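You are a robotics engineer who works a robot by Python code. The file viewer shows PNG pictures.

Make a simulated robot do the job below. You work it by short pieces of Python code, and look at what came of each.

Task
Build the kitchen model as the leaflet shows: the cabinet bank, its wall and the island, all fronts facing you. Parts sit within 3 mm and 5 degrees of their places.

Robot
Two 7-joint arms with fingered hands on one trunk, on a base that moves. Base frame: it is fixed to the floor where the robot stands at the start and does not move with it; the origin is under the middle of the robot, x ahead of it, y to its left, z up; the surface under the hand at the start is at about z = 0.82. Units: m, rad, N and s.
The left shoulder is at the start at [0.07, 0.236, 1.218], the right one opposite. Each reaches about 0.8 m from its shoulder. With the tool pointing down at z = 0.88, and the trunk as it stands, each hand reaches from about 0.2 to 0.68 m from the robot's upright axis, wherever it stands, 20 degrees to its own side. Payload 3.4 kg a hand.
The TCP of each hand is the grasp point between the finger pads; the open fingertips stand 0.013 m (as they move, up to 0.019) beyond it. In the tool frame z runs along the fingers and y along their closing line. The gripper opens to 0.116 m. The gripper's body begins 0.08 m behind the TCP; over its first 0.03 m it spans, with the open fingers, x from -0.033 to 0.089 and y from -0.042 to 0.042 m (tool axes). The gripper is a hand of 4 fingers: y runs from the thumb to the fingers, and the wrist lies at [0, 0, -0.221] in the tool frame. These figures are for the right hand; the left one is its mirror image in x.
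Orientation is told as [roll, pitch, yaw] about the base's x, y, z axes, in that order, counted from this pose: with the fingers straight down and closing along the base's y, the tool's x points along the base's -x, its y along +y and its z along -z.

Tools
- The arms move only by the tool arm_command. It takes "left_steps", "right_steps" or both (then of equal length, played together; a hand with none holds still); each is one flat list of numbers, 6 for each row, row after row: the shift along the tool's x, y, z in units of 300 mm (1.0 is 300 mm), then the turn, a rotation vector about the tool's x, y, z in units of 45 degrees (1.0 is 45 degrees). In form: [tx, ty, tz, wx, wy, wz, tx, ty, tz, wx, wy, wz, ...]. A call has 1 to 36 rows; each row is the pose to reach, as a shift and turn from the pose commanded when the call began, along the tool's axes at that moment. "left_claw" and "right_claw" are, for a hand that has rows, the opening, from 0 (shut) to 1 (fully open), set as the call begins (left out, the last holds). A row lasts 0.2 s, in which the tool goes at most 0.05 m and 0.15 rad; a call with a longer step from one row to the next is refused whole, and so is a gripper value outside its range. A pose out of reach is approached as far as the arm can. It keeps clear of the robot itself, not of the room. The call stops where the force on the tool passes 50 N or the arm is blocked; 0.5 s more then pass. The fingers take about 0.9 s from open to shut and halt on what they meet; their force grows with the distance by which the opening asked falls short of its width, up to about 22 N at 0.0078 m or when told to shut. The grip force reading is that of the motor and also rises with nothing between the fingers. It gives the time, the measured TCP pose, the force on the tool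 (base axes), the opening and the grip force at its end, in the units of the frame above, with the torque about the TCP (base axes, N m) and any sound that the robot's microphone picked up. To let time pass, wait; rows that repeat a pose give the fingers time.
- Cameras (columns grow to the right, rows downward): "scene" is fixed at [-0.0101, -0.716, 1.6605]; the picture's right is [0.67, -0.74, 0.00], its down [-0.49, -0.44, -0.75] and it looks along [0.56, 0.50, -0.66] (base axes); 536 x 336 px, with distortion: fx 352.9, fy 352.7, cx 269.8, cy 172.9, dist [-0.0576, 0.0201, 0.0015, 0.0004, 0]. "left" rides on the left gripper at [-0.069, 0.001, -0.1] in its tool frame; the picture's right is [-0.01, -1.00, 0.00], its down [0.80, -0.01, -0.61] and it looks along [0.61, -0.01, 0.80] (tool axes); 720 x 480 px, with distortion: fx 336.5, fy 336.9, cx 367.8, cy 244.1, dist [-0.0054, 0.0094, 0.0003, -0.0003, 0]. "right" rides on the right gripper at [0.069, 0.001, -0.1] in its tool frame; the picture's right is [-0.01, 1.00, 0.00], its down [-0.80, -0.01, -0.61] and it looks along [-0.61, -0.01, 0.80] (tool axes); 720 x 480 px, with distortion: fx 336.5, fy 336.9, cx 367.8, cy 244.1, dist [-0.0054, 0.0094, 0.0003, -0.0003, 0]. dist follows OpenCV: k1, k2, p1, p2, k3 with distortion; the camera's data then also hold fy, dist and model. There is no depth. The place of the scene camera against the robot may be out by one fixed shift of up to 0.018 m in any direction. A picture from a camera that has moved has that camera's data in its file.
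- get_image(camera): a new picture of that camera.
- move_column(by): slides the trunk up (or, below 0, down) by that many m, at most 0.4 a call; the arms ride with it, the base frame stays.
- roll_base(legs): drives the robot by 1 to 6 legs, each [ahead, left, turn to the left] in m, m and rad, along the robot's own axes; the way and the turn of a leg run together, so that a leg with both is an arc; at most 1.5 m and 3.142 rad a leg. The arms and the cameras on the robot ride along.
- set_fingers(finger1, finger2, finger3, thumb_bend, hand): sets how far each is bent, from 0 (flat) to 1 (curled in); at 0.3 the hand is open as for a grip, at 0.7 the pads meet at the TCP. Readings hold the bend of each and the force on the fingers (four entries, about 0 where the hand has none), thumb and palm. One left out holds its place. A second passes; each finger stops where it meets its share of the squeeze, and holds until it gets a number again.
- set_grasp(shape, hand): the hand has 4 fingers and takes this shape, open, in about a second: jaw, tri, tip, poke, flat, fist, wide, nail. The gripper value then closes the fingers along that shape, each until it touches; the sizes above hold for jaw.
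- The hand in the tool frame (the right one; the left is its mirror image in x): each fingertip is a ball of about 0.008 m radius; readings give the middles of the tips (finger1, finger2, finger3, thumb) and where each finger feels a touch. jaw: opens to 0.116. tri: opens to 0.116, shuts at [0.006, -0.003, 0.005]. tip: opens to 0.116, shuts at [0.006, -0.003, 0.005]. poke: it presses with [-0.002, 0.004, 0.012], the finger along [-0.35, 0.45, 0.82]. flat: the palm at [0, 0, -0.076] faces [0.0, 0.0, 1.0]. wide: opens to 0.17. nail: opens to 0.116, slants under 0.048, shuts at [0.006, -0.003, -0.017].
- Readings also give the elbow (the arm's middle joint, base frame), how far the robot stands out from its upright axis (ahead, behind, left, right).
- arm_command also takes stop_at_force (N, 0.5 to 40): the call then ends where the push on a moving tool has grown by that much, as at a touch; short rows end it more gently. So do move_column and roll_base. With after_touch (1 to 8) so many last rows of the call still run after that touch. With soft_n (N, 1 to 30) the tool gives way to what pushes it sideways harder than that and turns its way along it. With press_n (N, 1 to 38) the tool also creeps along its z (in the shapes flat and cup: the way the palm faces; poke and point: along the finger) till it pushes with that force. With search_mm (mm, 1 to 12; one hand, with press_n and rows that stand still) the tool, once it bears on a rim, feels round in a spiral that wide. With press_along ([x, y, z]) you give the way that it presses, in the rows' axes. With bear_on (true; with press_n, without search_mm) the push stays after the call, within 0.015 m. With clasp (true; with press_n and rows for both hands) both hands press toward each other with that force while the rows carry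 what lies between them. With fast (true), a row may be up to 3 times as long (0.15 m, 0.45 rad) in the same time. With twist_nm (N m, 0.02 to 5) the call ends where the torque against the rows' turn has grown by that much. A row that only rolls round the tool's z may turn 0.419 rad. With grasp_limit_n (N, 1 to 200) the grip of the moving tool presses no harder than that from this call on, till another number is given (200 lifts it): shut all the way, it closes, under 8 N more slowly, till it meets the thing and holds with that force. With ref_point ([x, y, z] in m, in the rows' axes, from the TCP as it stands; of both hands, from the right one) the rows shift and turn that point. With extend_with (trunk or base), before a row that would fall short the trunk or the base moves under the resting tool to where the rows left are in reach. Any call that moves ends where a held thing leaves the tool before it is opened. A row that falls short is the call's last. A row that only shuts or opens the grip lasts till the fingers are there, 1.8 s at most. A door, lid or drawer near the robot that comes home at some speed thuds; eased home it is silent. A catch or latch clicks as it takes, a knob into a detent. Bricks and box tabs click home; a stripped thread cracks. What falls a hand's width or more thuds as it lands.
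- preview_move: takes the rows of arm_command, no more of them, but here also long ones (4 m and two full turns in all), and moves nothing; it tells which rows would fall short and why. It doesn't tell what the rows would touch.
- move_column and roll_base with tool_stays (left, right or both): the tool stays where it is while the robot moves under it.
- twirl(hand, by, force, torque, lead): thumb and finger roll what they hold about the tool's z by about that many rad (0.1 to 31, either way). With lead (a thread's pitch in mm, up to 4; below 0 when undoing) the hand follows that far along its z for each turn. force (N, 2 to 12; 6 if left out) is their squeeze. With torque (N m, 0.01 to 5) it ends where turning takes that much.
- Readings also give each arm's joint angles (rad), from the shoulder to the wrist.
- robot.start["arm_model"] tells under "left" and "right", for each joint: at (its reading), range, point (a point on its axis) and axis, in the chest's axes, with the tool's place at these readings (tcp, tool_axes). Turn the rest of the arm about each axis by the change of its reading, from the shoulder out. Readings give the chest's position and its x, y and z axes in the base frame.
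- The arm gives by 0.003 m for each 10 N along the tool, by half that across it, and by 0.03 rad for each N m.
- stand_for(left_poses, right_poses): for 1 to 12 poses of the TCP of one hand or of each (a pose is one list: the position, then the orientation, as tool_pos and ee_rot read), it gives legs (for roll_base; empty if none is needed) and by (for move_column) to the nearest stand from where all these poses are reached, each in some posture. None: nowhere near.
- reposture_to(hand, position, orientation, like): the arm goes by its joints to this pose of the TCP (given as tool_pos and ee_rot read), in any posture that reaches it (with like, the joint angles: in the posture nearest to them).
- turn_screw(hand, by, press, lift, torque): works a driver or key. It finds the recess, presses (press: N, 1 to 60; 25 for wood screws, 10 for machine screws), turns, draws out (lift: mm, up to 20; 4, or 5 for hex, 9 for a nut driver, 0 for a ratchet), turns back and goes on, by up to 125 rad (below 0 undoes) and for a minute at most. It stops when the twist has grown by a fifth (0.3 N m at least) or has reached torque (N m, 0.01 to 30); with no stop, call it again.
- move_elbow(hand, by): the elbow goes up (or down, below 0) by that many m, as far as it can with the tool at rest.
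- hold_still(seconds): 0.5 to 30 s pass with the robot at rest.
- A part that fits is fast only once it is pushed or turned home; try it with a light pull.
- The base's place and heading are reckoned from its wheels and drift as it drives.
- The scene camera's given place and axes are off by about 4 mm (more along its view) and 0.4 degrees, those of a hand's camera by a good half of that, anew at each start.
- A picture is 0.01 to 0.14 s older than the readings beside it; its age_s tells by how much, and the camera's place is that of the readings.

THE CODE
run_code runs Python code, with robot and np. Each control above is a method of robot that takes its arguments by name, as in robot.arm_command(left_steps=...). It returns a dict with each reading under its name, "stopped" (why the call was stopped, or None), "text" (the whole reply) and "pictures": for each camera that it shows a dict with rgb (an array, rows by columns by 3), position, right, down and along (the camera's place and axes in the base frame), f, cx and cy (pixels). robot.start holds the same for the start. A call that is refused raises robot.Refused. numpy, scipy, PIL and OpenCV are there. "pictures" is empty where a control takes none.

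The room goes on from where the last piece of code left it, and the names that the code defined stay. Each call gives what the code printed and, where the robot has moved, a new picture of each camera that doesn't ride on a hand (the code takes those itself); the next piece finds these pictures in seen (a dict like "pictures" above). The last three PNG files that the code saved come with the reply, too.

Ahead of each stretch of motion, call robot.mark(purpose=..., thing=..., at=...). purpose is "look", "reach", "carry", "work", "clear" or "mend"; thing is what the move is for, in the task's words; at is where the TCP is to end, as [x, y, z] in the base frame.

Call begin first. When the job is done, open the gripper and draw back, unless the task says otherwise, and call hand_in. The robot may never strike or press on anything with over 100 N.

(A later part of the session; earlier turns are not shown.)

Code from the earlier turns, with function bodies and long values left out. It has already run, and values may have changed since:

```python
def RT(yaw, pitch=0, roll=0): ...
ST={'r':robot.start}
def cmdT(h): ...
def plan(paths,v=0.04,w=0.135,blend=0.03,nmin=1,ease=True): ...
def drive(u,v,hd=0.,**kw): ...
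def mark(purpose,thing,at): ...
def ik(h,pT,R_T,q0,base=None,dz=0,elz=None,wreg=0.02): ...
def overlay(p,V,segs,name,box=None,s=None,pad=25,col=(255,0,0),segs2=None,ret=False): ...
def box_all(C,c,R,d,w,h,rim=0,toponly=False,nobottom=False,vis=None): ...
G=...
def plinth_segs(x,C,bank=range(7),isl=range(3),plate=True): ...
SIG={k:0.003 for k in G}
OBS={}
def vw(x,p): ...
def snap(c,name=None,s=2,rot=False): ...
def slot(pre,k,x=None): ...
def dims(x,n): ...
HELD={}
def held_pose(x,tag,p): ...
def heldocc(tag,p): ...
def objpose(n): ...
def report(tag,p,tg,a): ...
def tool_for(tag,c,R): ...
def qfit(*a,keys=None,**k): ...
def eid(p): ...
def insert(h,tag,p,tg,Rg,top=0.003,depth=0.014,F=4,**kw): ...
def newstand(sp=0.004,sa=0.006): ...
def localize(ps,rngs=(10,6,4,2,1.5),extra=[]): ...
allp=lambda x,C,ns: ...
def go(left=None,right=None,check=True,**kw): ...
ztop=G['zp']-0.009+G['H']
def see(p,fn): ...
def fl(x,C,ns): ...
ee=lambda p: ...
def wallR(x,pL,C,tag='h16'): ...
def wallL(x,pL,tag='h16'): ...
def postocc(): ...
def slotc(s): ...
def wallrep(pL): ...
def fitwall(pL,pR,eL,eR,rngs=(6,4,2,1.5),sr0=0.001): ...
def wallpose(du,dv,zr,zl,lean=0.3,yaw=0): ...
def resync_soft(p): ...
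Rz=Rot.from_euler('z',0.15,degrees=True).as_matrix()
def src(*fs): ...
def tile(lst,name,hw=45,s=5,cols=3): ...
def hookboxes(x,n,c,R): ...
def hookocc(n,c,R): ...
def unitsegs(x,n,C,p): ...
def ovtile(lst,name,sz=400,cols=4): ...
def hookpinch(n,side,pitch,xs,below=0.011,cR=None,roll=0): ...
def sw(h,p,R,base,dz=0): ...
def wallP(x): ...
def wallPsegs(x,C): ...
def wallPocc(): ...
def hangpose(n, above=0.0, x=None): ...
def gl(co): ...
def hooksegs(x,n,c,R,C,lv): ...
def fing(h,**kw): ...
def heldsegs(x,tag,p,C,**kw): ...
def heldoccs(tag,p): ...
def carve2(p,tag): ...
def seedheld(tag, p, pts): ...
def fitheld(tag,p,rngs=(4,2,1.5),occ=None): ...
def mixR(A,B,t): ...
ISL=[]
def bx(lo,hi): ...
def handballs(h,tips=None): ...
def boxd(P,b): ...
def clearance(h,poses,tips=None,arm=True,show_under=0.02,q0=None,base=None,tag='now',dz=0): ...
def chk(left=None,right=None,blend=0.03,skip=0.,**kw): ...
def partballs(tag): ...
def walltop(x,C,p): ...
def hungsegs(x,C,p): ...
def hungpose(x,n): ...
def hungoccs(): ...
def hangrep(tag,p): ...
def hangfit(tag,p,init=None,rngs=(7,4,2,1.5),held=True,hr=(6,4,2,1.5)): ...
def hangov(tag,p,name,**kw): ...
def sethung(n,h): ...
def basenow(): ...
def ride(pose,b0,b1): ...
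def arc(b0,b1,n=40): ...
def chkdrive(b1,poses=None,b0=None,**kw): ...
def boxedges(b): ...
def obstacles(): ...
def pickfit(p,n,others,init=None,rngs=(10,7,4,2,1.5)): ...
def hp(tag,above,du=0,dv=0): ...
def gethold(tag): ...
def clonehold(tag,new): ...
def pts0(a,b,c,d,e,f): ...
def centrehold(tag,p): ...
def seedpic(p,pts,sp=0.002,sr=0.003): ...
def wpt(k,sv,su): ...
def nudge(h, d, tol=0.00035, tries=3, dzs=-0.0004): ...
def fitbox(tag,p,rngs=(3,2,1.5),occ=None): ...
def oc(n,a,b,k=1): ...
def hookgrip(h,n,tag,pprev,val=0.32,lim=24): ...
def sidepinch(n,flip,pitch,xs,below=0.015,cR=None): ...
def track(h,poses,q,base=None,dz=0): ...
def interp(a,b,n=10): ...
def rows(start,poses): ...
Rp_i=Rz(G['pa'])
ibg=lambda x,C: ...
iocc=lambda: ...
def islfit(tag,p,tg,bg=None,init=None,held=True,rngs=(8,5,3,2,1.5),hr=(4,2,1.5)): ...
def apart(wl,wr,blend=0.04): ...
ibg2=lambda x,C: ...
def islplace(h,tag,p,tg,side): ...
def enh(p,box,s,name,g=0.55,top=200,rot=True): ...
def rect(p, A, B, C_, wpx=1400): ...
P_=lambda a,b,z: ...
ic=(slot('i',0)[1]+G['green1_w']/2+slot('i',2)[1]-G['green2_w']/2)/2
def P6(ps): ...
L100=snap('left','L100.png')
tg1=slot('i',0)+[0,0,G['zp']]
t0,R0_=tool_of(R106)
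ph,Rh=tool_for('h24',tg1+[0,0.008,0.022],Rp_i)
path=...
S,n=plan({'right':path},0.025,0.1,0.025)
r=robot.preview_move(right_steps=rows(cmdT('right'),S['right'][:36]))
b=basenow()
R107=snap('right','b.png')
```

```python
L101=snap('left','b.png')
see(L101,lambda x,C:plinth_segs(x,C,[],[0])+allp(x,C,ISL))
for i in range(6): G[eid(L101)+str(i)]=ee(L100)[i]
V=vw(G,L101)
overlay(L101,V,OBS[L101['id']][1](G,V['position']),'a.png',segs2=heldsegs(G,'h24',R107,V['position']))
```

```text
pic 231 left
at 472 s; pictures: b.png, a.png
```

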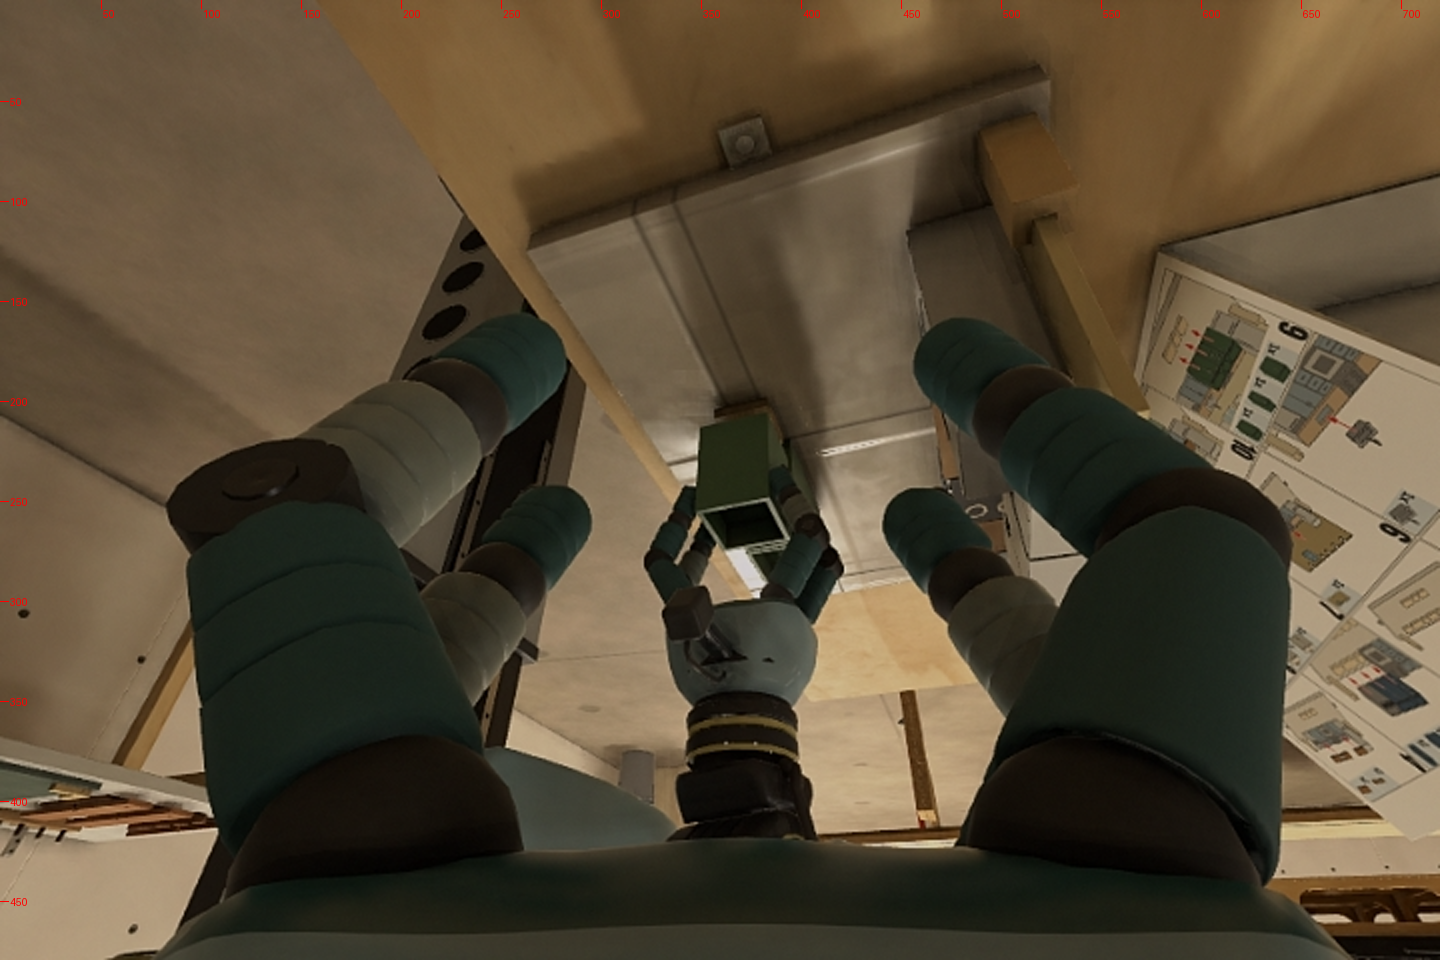

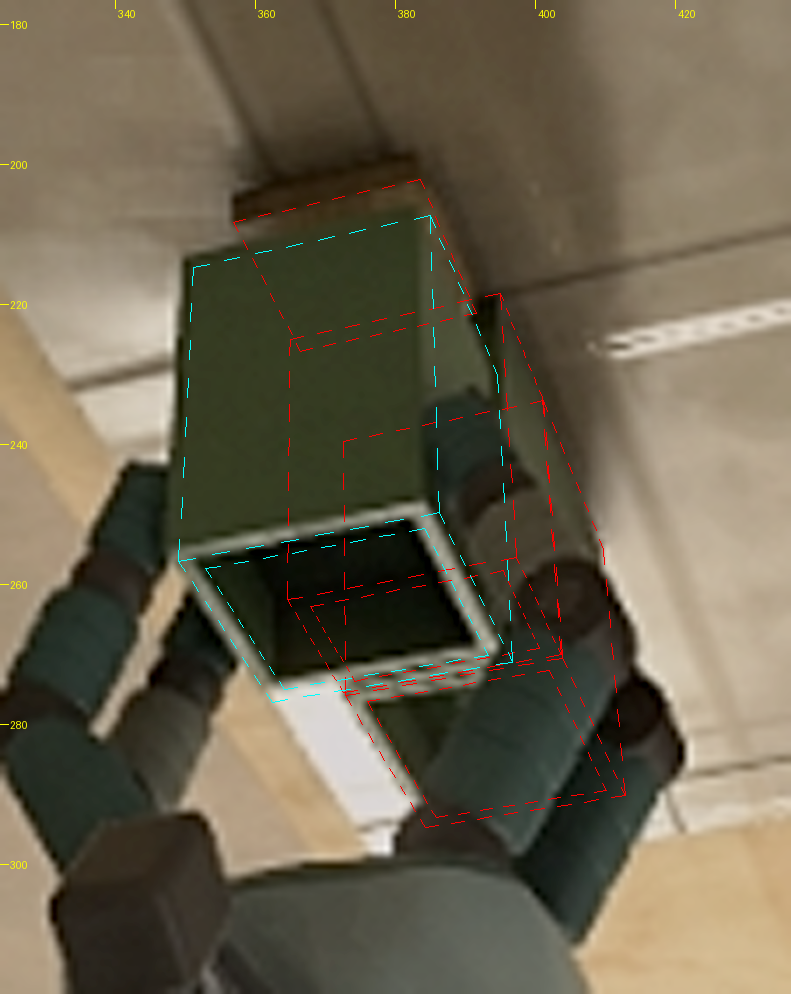

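```python
islfit('h24',R107,tg1,bg=ibg2,init=ee(R107),held=False,rngs=(4,2,1.5))
hangov('h24',R107,'b.png',box=(150,0,720,420),s=2)
V=vw(G,L101)
overlay(L101,V,OBS[L101['id']][1](G,V['position']),'a.png',segs2=heldsegs(G,'h24',R107,V['position']))
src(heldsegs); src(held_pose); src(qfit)
```

```text
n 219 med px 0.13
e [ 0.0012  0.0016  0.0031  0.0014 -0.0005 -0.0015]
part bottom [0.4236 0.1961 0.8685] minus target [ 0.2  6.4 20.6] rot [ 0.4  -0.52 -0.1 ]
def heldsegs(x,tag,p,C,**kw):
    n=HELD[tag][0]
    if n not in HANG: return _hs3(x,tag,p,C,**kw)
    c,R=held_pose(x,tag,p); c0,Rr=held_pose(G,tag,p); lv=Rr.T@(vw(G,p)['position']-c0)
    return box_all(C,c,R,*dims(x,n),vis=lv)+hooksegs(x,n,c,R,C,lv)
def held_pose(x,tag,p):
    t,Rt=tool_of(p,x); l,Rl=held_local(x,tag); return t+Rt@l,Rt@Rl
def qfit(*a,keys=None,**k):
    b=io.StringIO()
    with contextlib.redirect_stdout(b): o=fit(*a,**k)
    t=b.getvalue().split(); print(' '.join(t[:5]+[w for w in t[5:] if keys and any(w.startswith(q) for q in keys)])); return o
at 472 s; pictures: b.png, a.png
```

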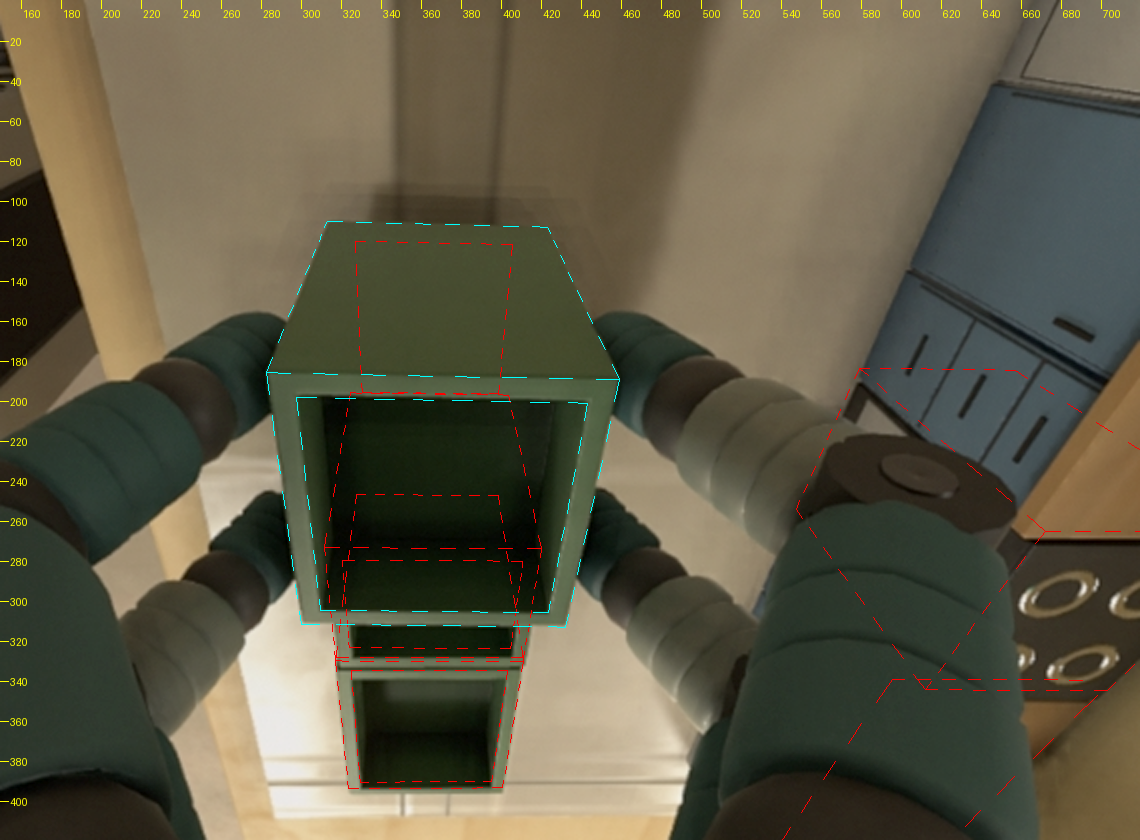

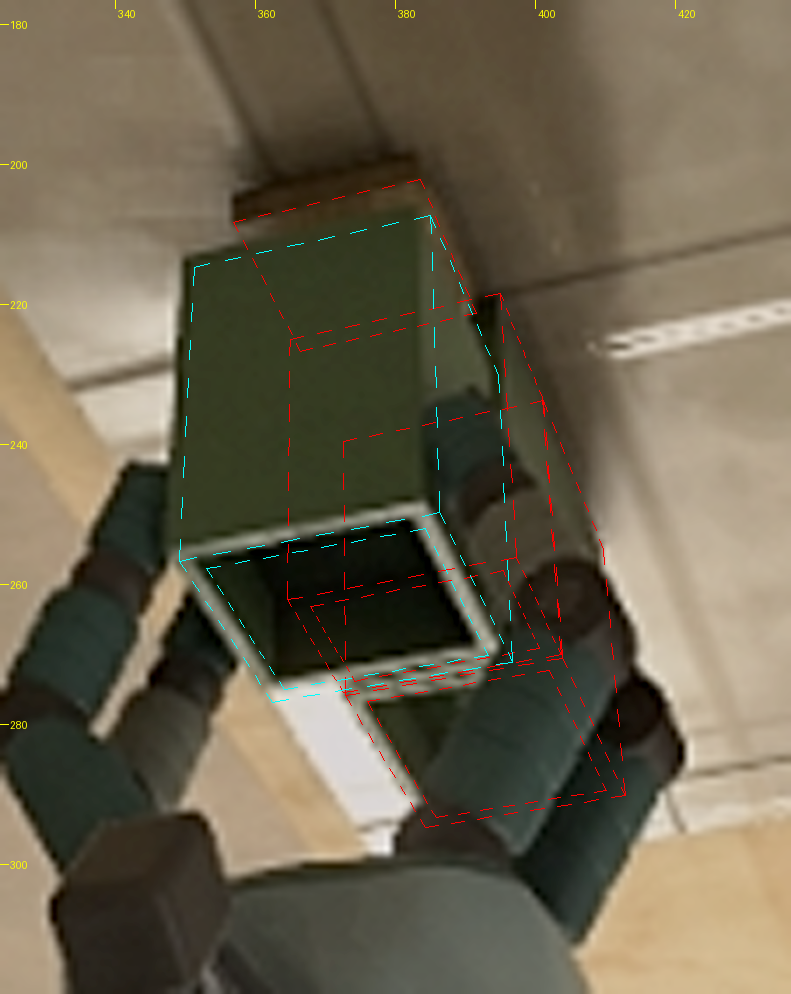

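```python
def leftfit(tag,pr,pl,rngs=(3,2,1.5),both=True,bg=None):
    n=HELD[tag][0]
    def segs(x,C):
        c_,R_=held_pose(x,tag,pr); c0,Rr=held_pose(G,tag,pr); lv=Rr.T@(vw(G,pl)['position']-c0)
        return box_all(C,c_,R_,*dims(x,n),vis=lv)
    OBS[pl['id']]=(pl,segs); pl['occ']=lambda:[heldocc(tag,pr)]
    qfit([pl['id']],free=[eid(pr)],rngs=rngs); print('e',np.round(ee(pr),4))
    if both:
        qfit([pl['id'],pr['id']],free=[eid(pr)],rngs=(2,1.5,1.2)); print('e',np.round(ee(pr),4))
for i in range(6): G[eid(R107)+str(i)]=0.
for i in range(3): SIG[eid(R107)+str(i)]=0.003
leftfit('h24',R107,L101,rngs=(4,3,2,1.5),both=False); report('h24',R107,tg1,G['pa'])
hangov('h24',R107,'b.png',box=(250,150,720,420),s=3)
V=vw(G,L101)
overlay(L101,V,plinth_segs(G,V['position'],[],[0])+allp(G,V['position'],ISL),'a.png',segs2=heldsegs(G,'h24',R107,V['position']))
```

```text
n 76 med px 0.16
e [-0.0002 -0.0015  0.0015 -0.0002 -0.0003 -0.0002]
part bottom [0.422  0.1998 0.8678] minus target [-1.4 10.  19.9] rot [ 0.49 -0.46 -0.05]
at 472 s; pictures: b.png, a.png
```

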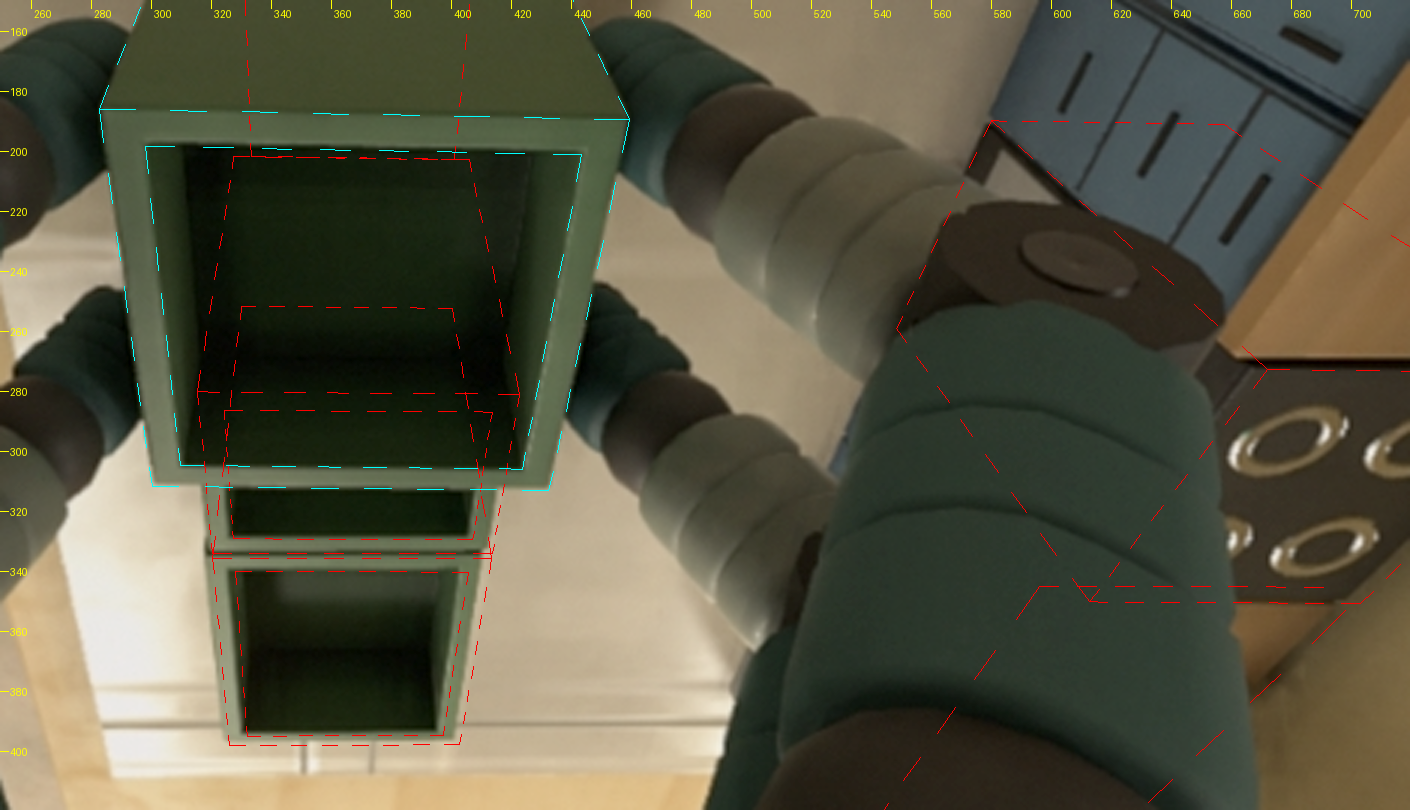

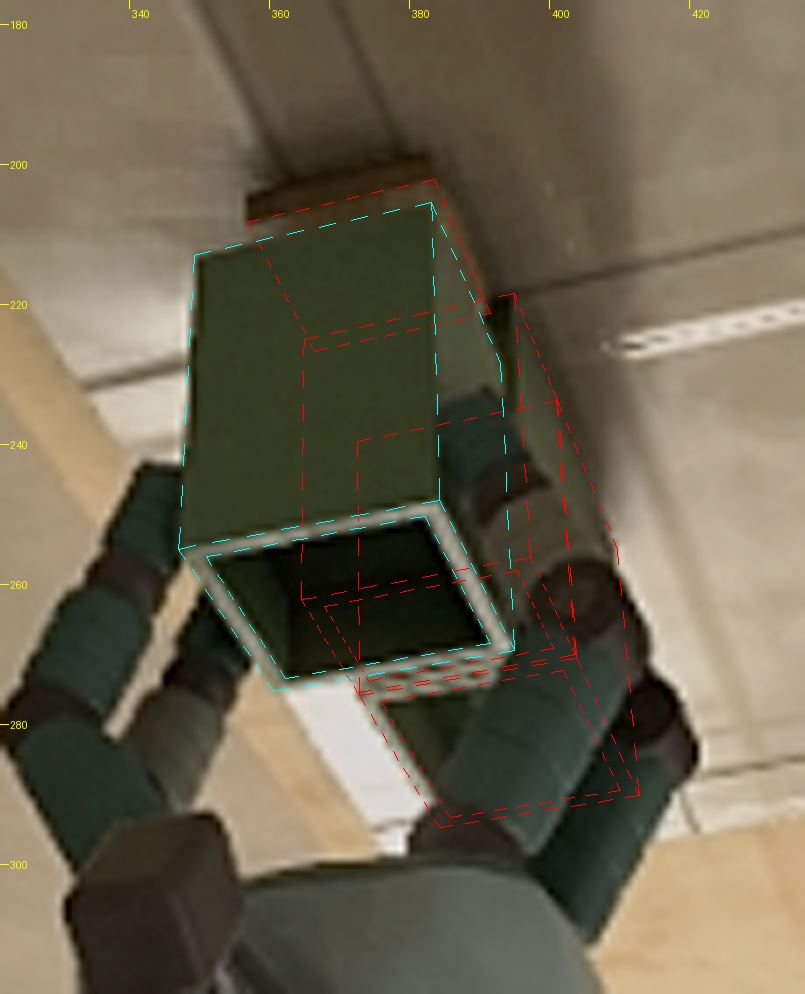

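```python
qfit([R107['id']],free=[eid(R107)],rngs=(2.5,2,1.5,1.2)); print(np.round(ee(R107),4)); report('h24',R107,tg1,G['pa'])
qfit([L101['id'],R107['id']],free=[eid(R107)],rngs=(2,1.5,1.2)); print(np.round(ee(R107),4)); report('h24',R107,tg1,G['pa'])
hangov('h24',R107,'b.png',box=(250,150,720,420),s=3)
overlay(L101,V,plinth_segs(G,V['position'],[],[0])+allp(G,V['position'],ISL),'a.png',segs2=heldsegs(G,'h24',R107,V['position']))
```

```text
n 270 med px 0.2
[ 0.001  -0.0016  0.0004  0.0016 -0.001   0.0009]
part bottom [0.4232 0.2003 0.8687] minus target [-0.1 10.5 20.8] rot [ 0.38 -0.45  0.02]
n 363 med px 0.22
[ 0.0004 -0.0017 -0.      0.0013 -0.0028  0.0042]
part bottom [0.4227 0.2006 0.869 ] minus target [-0.6 10.9 21.1] rot [ 0.4  -0.42  0.23]
at 472 s; pictures: b.png, a.png
```

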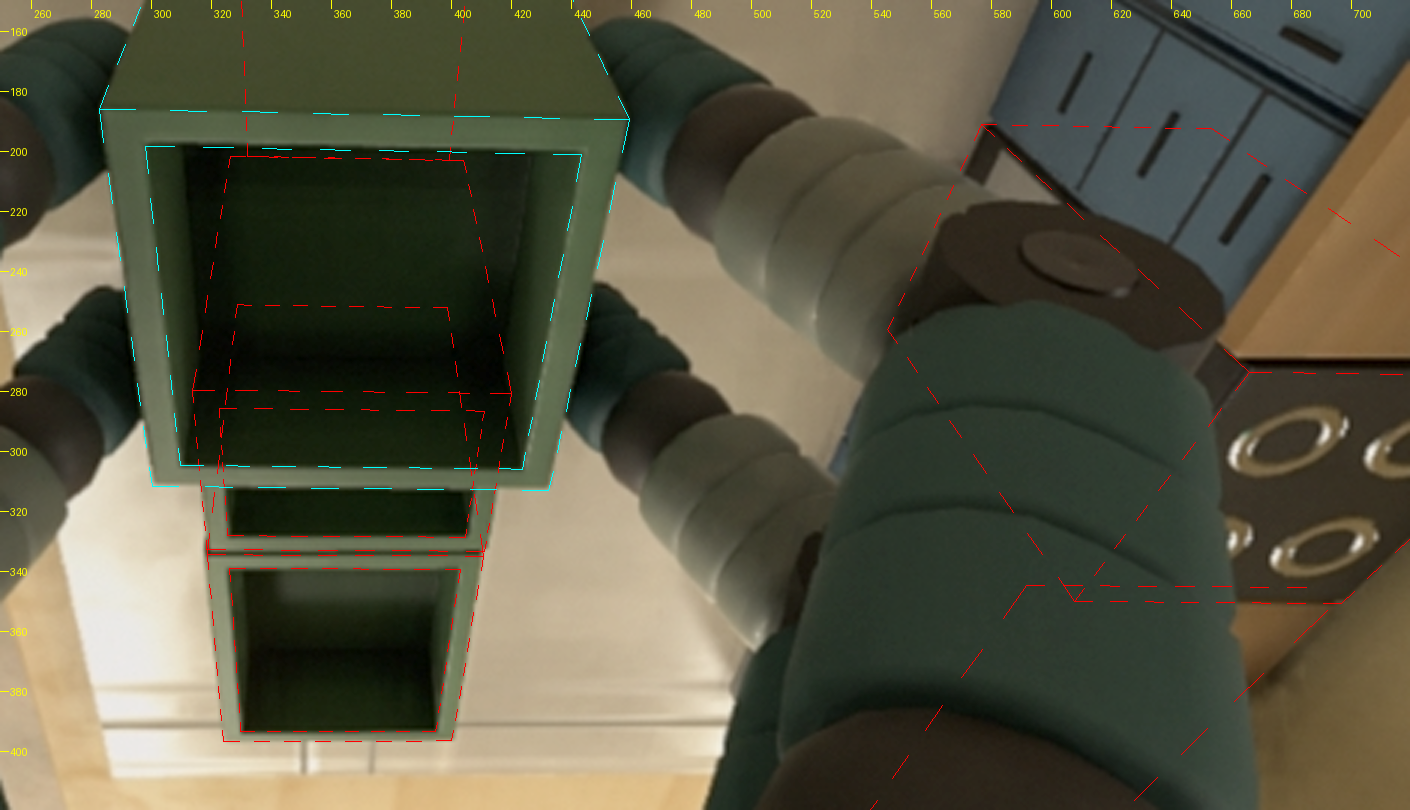

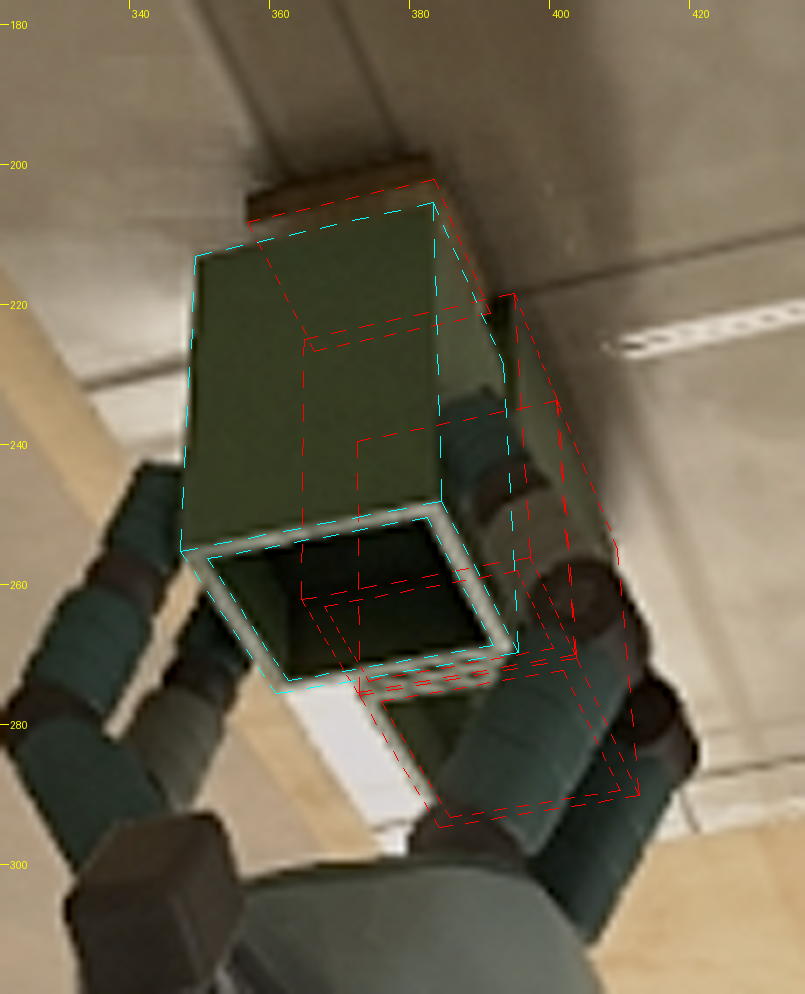

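```python
qfit([R107['id']],free=[eid(R107)],rngs=(2,1.5,1.2)); report('h24',R107,tg1,G['pa'])
R108=islplace('right','h24',R107,tg1,+1)
L102=snap('left'); see(L102,lambda x,C:[])
for i in range(6): G[eid(L102)+str(i)]=ee(L100)[i]
V=vw(G,L102); overlay(L102,V,plinth_segs(G,V['position'],[],[0])+allp(G,V['position'],ISL),'b.png',segs2=heldsegs(G,'h24',R108,V['position']))
```

```text
n 267 med px 0.2
part bottom [0.4233 0.2002 0.8687] minus target [-0.  10.5 20.8] rot [ 0.38 -0.46  0.  ]
tool by camera [0.4211 0.201  0.9276] [  0.7   -0.02 -88.24]
NOTE ["right joints allow a turn about the tool's z of: [1.396, -4.887]", 'stops so far: 1, the hardest at 56 N']
pic 232 right
n 341 med px 0.25
e [-0.0004 -0.0013 -0.001   0.0021 -0.0045  0.0035]
part bottom [0.4236 0.1894 0.8516] minus target [ 0.3 -0.3  3.7] rot [-0.19 -0.17  0.29]
edge res [-0.1, 0.1, 0.0, -1.1, -0.1, 0.1, -0.1, 0.1, -0.4, 0.4, -0.5]
pic 233 left
at 474 s; pictures: scene, a.png, b.png
```

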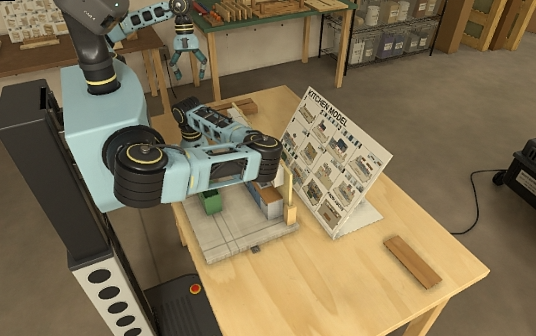

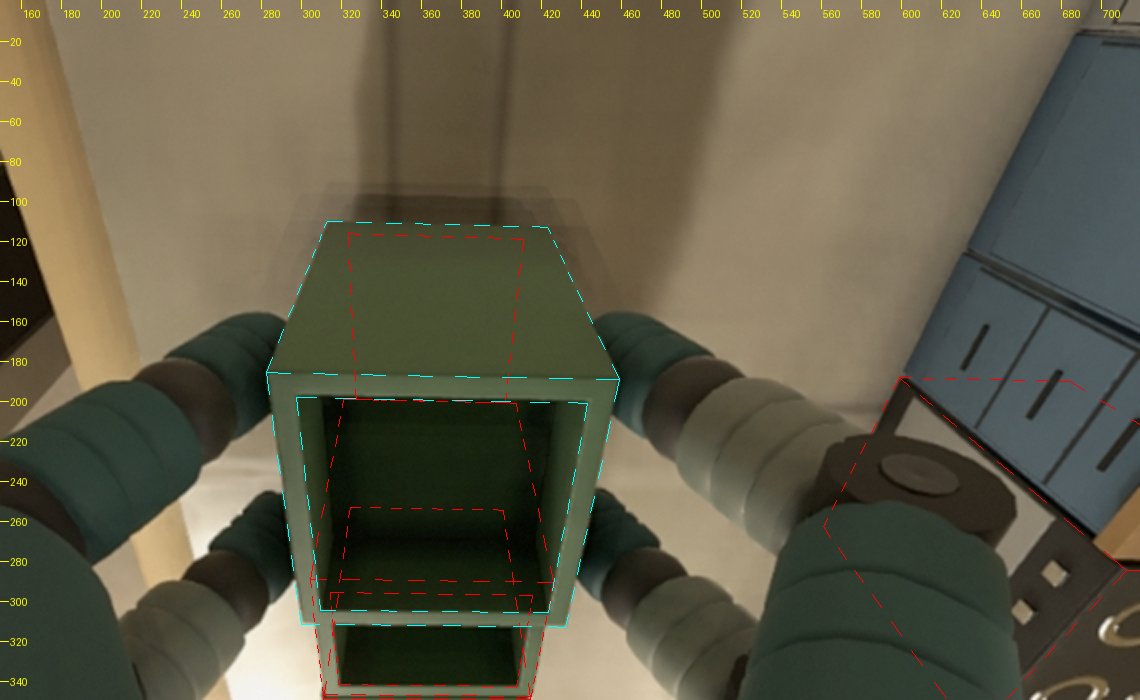

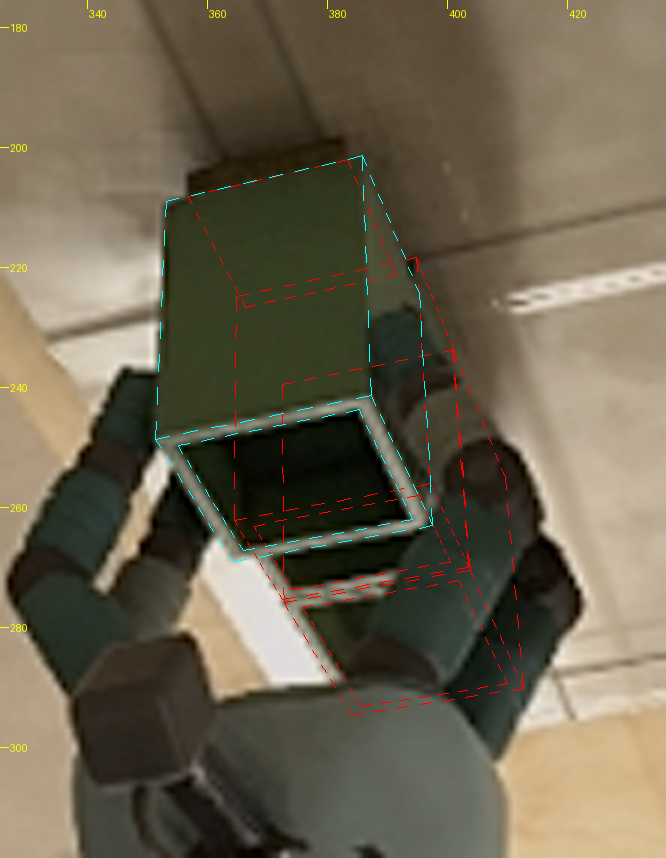

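```python
insert('right','h24',R108,tg1,Rp_i,top=0.002,depth=0.014,F=4)
R109=snap('right'); islfit('h24',R109,tg1,bg=ibg2,init=ee(R108),held=True,rngs=(4,2,1.5)); hangov('h24',R109,'a.png',box=(150,50,720,480),s=2)
L103=snap('left'); see(L103,lambda x,C:[])
for i in range(6): G[eid(L103)+str(i)]=ee(L100)[i]
V=vw(G,L103); overlay(L103,V,plinth_segs(G,V['position'],[],[0])+allp(G,V['position'],ISL),'b.png',segs2=heldsegs(G,'h24',R109,V['position']))
```

```text
tool by camera [0.4218 0.1908 0.9105] [  0.39  -0.58 -87.95]
STOPPED stopped in row 7 (right hand): the force on the tool changed by as much as was asked; the commanded pose now lies on the row's line, as far along as the tool got
NOTE ["right joints allow a turn about the tool's z of: [1.396, -4.887]", 'stops so far: 1, the hardest at 56 N', "stopped in row 7 (right hand): the force on the tool changed by as much as was asked; the commanded pose now lies on the row's line, as far along as the tool got"]
right T [0.4231 0.19   0.8966] rpy [ -0.1  -0.3 -88.1] F [0.7 0.1 0.1] Tq [-0.02 -0.02 -0.02] open 0.0448 gf 14.0 q [1.243, -0.07, -1.71, 1.847, 1.227, -1.555, 1.911] stop stopped in row 7 (right hand): the force on the tool changed by as much as was asked; the commanded pose now lies on the row's line, as far along as the tool got
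part bottom by reading minus target [  1.1  -0.8 -10.2]
pic 234 right
n 328 med px 0.2 h24_p0=-0.0008(0.1) h24_r0=0.0083(1.0) h24_p1=0.0019(0.1) h24_r1=-0.0009(1.5) h24_p2=0.0589(0.1) h24_r2=-0.0317(1.7)
edge res [-0.0, 0.1, 0.0, -1.1, -0.1, -0.2, -0.1, 0.2, -0.0, 0.1, -0.1]
n 320 med px 0.27
e [-0.0015 -0.0018 -0.0004  0.004  -0.0077  0.0013]
part bottom [0.4236 0.1897 0.8393] minus target [ 0.3  0.  -8.6] rot [-0.13 -0.31  0.27]
pic 235 left
at 476 s; pictures: scene, a.png, b.png
```

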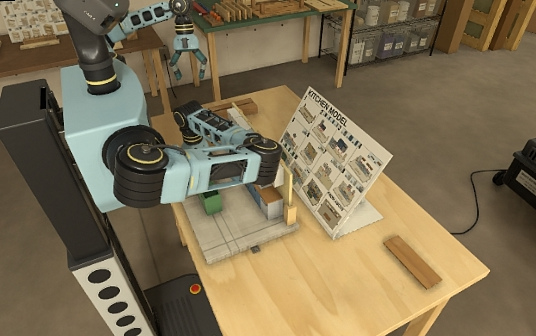

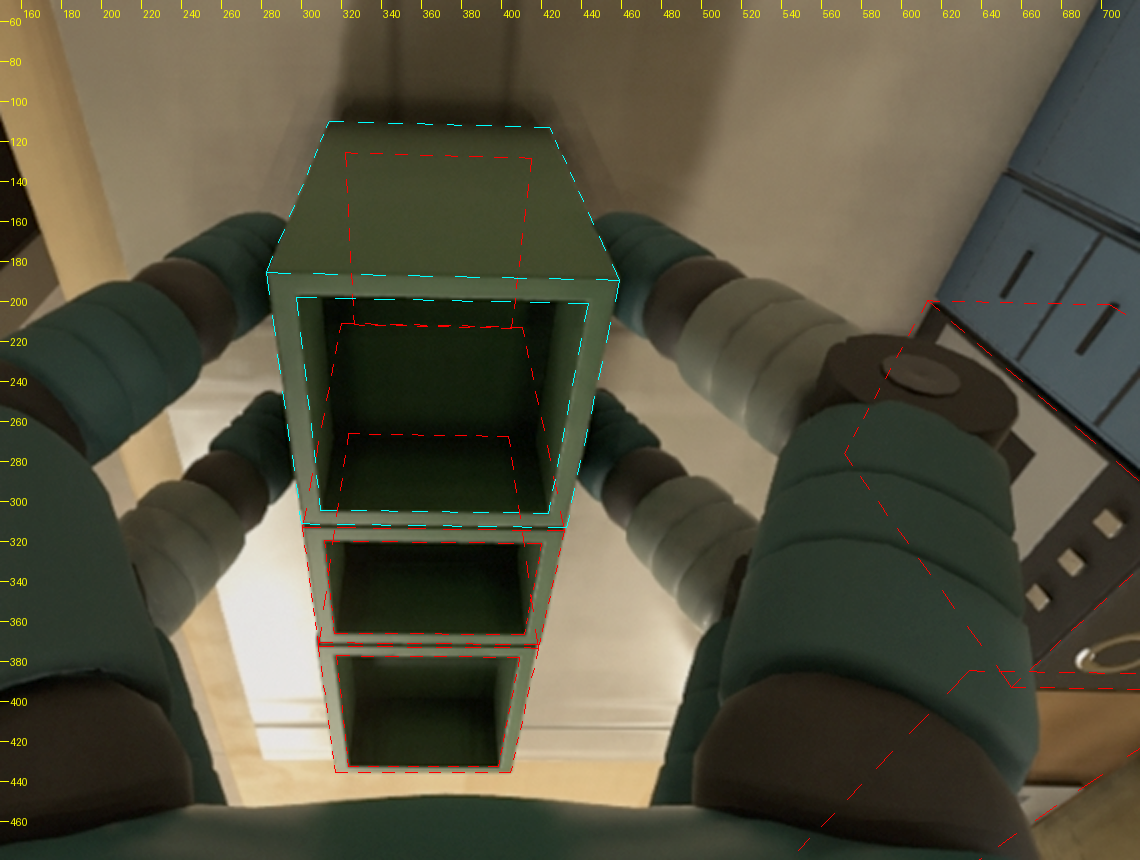

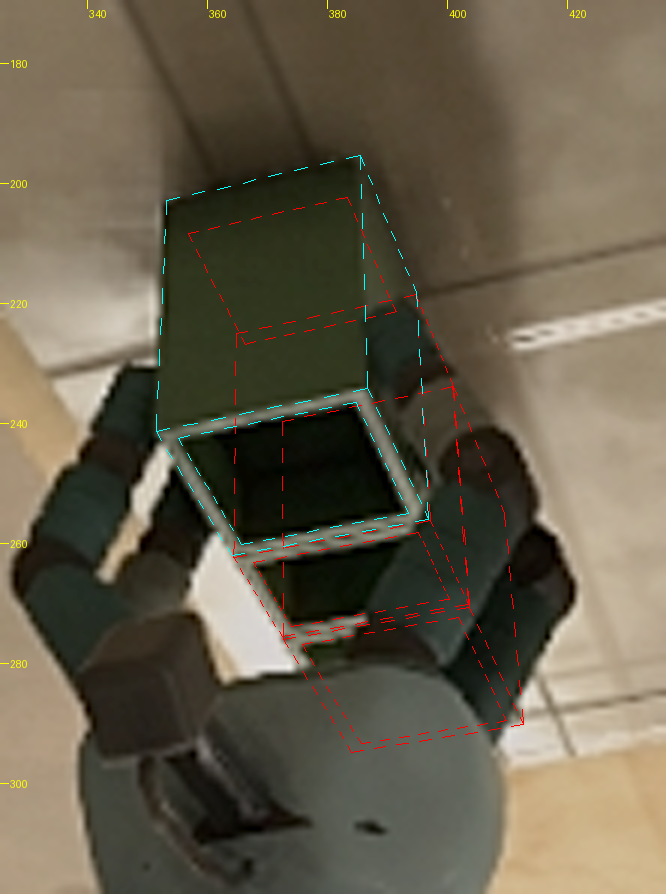

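```python
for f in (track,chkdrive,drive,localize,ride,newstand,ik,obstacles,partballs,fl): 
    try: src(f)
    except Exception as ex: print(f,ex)
print(dims(G,'topi'),objpose('topi'),G['topi_a'],ic,ztop)
print({k:ST['r'][k] for k in ST['r'] if 'stand' in k or 'elbow' in k or 'chest' in k})
```

```text
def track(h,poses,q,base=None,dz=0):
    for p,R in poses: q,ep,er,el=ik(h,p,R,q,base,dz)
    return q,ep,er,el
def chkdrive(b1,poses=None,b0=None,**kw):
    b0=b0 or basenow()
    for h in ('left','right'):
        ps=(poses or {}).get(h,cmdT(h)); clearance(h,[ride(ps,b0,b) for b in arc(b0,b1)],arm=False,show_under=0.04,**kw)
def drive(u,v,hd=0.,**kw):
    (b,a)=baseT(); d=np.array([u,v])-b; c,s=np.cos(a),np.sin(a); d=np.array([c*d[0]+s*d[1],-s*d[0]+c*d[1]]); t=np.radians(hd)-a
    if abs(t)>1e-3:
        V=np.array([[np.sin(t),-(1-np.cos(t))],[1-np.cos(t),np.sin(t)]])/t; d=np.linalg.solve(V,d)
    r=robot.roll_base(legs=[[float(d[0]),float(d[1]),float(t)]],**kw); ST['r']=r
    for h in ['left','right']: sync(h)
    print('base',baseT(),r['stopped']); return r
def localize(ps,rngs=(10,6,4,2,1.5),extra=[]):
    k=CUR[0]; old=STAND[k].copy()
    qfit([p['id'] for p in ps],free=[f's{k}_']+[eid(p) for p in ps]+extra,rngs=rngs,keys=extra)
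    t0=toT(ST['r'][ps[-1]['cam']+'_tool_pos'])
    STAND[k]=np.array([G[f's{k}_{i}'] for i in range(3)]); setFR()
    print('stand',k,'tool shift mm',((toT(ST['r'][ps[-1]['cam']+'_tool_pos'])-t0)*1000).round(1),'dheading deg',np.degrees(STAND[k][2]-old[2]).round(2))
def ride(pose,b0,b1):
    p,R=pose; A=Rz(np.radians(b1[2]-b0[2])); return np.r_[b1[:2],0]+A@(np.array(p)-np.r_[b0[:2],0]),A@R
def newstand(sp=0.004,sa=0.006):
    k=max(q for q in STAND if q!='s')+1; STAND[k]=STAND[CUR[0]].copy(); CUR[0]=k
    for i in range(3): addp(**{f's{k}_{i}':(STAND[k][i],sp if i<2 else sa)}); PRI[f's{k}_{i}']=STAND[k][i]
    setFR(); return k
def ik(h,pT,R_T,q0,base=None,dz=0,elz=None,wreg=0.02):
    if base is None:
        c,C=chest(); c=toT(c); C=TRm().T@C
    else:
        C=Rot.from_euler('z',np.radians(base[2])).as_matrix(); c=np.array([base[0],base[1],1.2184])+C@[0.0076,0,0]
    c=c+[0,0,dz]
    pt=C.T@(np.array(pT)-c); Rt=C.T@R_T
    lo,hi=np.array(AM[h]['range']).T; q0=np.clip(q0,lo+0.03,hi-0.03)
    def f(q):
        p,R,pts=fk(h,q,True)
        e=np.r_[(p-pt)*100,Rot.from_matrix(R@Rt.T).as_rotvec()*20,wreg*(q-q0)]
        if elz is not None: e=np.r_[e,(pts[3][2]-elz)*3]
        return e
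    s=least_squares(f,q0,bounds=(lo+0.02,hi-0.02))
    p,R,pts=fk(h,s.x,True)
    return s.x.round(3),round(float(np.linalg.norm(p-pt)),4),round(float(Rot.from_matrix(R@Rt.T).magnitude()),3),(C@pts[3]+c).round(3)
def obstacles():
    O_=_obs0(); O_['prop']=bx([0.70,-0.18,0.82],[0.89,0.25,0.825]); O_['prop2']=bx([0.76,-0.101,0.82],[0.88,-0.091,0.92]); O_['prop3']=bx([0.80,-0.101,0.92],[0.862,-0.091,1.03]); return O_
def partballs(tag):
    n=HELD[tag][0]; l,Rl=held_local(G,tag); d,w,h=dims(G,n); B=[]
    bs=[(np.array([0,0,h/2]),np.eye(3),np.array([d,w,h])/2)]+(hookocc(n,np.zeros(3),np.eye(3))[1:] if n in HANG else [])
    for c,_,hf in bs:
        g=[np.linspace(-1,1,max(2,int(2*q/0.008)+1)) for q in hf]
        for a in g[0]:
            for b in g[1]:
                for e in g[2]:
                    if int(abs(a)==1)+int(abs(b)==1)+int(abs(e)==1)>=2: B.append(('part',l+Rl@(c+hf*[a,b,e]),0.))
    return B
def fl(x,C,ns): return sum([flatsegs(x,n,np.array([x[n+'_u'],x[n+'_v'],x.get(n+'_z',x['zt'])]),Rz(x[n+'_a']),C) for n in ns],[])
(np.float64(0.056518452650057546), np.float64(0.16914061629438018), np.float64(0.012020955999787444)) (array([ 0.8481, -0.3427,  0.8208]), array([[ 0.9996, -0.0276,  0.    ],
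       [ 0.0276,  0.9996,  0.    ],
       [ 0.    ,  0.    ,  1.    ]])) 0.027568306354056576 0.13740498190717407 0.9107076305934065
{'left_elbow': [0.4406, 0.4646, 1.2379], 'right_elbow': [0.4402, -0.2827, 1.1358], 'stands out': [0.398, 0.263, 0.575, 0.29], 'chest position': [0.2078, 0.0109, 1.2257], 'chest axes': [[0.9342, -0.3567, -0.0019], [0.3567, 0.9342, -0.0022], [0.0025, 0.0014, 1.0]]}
at 476 s; pictures: none, as the robot has not moved
```

```python
ct,Rtp=objpose('topi'); at_=np.degrees(G['topi_a'])
Rgt=RT(at_-90,0); pgt=ct+Rtp@[0,0.025,0]+[0,0,0.0135]
tgi=np.array([slot('i',1)[0],ic,ztop]); print(tgi,slot('i',0),slot('i',1),slot('i',2))
ppl=tgi+[0,0.025,0.0135-0.007]; Rpl=RT(np.degrees(G['pa'])-90,0)
qn=np.array(ST['r']['right_joint angles'])
for bb in [(0.21,0.02,12),(0.20,0.0,14),(0.2,0.03,15),(0.19,0.0,18),(0.21,-0.02,10)]:
    print(bb,'sw pick',sw('right',pgt,Rgt,bb),'sw place',sw('right',ppl,Rpl,bb),'rel',(Rz(-np.radians(bb[2]))@(ppl-[bb[0],bb[1],0]))[:2].round(3))
    way=[(np.array([0.45,0.03,1.06]),Rpl),(np.array([0.55,-0.10,1.07]),Rpl),(np.array([0.68,-0.28,1.03]),Rgt),(pgt+[0,0,0.07],Rgt),(pgt,Rgt)]
    q=qn.copy(); pp=(ppl,Rpl)
    q,ep,er,el=ik('right',ppl,Rpl,q,bb); print('  place',q,ep,er,el)
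    for w_ in way:
        q,ep,er,el=track('right',[(pp[0]+(w_[0]-pp[0])*s,w_[1]) for s in np.linspace(0.2,1,5)],q,bb); pp=w_; print('  ',w_[0].round(3),sw('right',*w_,bb),q,ep,er,el)
```

```text
[0.4233 0.1374 0.9107] [0.4233 0.1897 0.    ] [0.4233 0.1431 0.    ] [0.4232 0.0907 0.    ]
(0.21, 0.02, 12) sw pick 0.558 sw place 0.38 rel [0.238 0.095]
  place [ 1.247 -0.043 -1.646  1.927  1.249 -1.626  2.184] 0.0 0.0 [ 0.575 -0.102  1.131]
   [0.45 0.03 1.06] 0.265 [ 1.411  0.383 -1.218  2.41   1.693 -1.874  2.231] 0.0 0.0 [ 0.604 -0.216  1.187]
   [ 0.55 -0.1   1.07] 0.253 [ 1.284  1.072 -0.98   2.46   1.753 -1.888  1.588] 0.0 0.0 [ 0.526 -0.387  1.192]
   [ 0.68 -0.28  1.03] 0.364 [ 1.133  1.512 -1.02   2.004  1.598 -1.687  0.669] 0.0 0.0 [ 0.43  -0.451  1.216]
   [ 0.847 -0.318  0.904] 0.542 [ 1.156  0.916 -1.153  0.963  1.321 -1.499  0.186] 0.0 0.0 [ 0.546 -0.355  1.155]
   [ 0.847 -0.318  0.834] 0.558 [ 1.067  0.816 -1.173  0.793  1.316 -1.35   0.119] 0.0 0.0 [ 0.552 -0.333  1.129]
(0.2, 0.0, 14) sw pick 0.557 sw place 0.395 rel [0.256 0.104]
  place [ 1.253 -0.056 -1.631  1.856  1.257 -1.618  2.159] 0.0 0.0 [ 0.569 -0.106  1.133]
   [0.45 0.03 1.06] 0.28 [ 1.419  0.367 -1.231  2.353  1.673 -1.871  2.223] 0.0 0.0 [ 0.602 -0.217  1.189]
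   [ 0.55 -0.1   1.07] 0.262 [ 1.305  1.034 -1.009  2.427  1.738 -1.889  1.627] 0.0 0.0 [ 0.537 -0.388  1.192]
   [ 0.68 -0.28  1.03] 0.363 [ 1.153  1.504 -1.039  2.008  1.597 -1.688  0.715] 0.0 0.0 [ 0.438 -0.463  1.215]
   [ 0.847 -0.318  0.904] 0.541 [ 1.162  0.927 -1.169  0.971  1.334 -1.493  0.221] 0.0 0.0 [ 0.548 -0.365  1.156]
   [ 0.847 -0.318  0.834] 0.557 [ 1.07   0.828 -1.189  0.802  1.33  -1.345  0.155] 0.0 0.0 [ 0.553 -0.344  1.131]
(0.2, 0.03, 15) sw pick 0.561 sw place 0.364 rel [0.25 0.07]
  place [ 1.253  0.058 -1.64   1.999  1.248 -1.623  2.207] 0.0 0.0 [ 0.581 -0.098  1.132]
   [0.45 0.03 1.06] 0.25 [ 1.423  0.504 -1.205  2.467  1.724 -1.853  2.225] 0.0 0.0 [ 0.604 -0.218  1.193]
   [ 0.55 -0.1   1.07] 0.246 [ 2.821  1.072 -2.546  2.485  2.044 -1.336  1.347] 0.0 0.0 [ 0.458 -0.385  1.349]
   [ 0.68 -0.28  1.03] 0.367 [ 2.681  1.64  -2.546  1.989  1.57  -1.721  0.618] 0.0 0.0 [ 0.423 -0.438  1.206]
   [ 0.847 -0.318  0.904] 0.545 [ 1.767  0.912 -2.367  0.934  2.084 -1.156  0.095] 0.0 0.0 [ 0.563 -0.328  1.235]
   [ 0.847 -0.318  0.834] 0.561 [ 1.532  0.821 -2.317  0.756  2.173 -1.051  0.014] 0.0 0.0 [ 0.575 -0.305  1.192]
(0.19, 0.0, 18) sw pick 0.555 sw place 0.385 rel [0.272 0.082]
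  place [ 1.258  0.033 -1.62   1.903  1.259 -1.615  2.185] 0.0 0.0 [ 0.576 -0.102  1.134]
   [0.45 0.03 1.06] 0.27 [ 1.428  0.466 -1.222  2.393  1.695 -1.856  2.238] 0.0 0.0 [ 0.607 -0.216  1.193]
   [ 0.55 -0.1   1.07] 0.254 [ 1.314  1.166 -1.007  2.456  1.766 -1.854  1.606] 0.0 0.0 [ 0.532 -0.391  1.201]
   [ 0.68 -0.28  1.03] 0.36 [ 1.177  1.623 -1.087  2.018  1.629 -1.645  0.689] 0.0 0.0 [ 0.433 -0.457  1.227]
   [ 0.847 -0.318  0.904] 0.539 [ 1.154  1.031 -1.201  0.991  1.391 -1.465  0.217] 0.0 0.0 [ 0.548 -0.363  1.163]
   [ 0.847 -0.318  0.834] 0.555 [ 1.056  0.929 -1.222  0.827  1.397 -1.317  0.153] 0.0 0.0 [ 0.554 -0.342  1.137]
(0.21, -0.02, 10) sw pick 0.557 sw place 0.423 rel [0.242 0.143]
  place [ 1.245 -0.206 -1.639  1.719  1.258 -1.616  2.104] 0.0 0.0 [ 0.554 -0.113  1.134]
   [0.45 0.03 1.06] 0.306 [ 1.405  0.2   -1.25   2.244  1.624 -1.895  2.203] 0.0 0.0 [ 0.596 -0.219  1.183]
   [ 0.55 -0.1   1.07] 0.279 [ 1.304  0.817 -1.035  2.358  1.686 -1.937  1.689] 0.0 0.0 [ 0.555 -0.384  1.18 ]
   [ 0.68 -0.28  1.03] 0.364 [ 1.143  1.327 -0.999  2.006  1.547 -1.756  0.795] 0.0 0.0 [ 0.456 -0.479  1.196]
   [ 0.847 -0.318  0.904] 0.541 [ 1.171  0.8   -1.148  0.972  1.273 -1.522  0.268] 0.0 0.0 [ 0.55  -0.38   1.149]
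   [ 0.847 -0.318  0.834] 0.557 [ 1.084  0.706 -1.17   0.804  1.259 -1.373  0.202] 0.0 0.0 [ 0.553 -0.358  1.124]
at 476 s; pictures: none, as the robot has not moved
```

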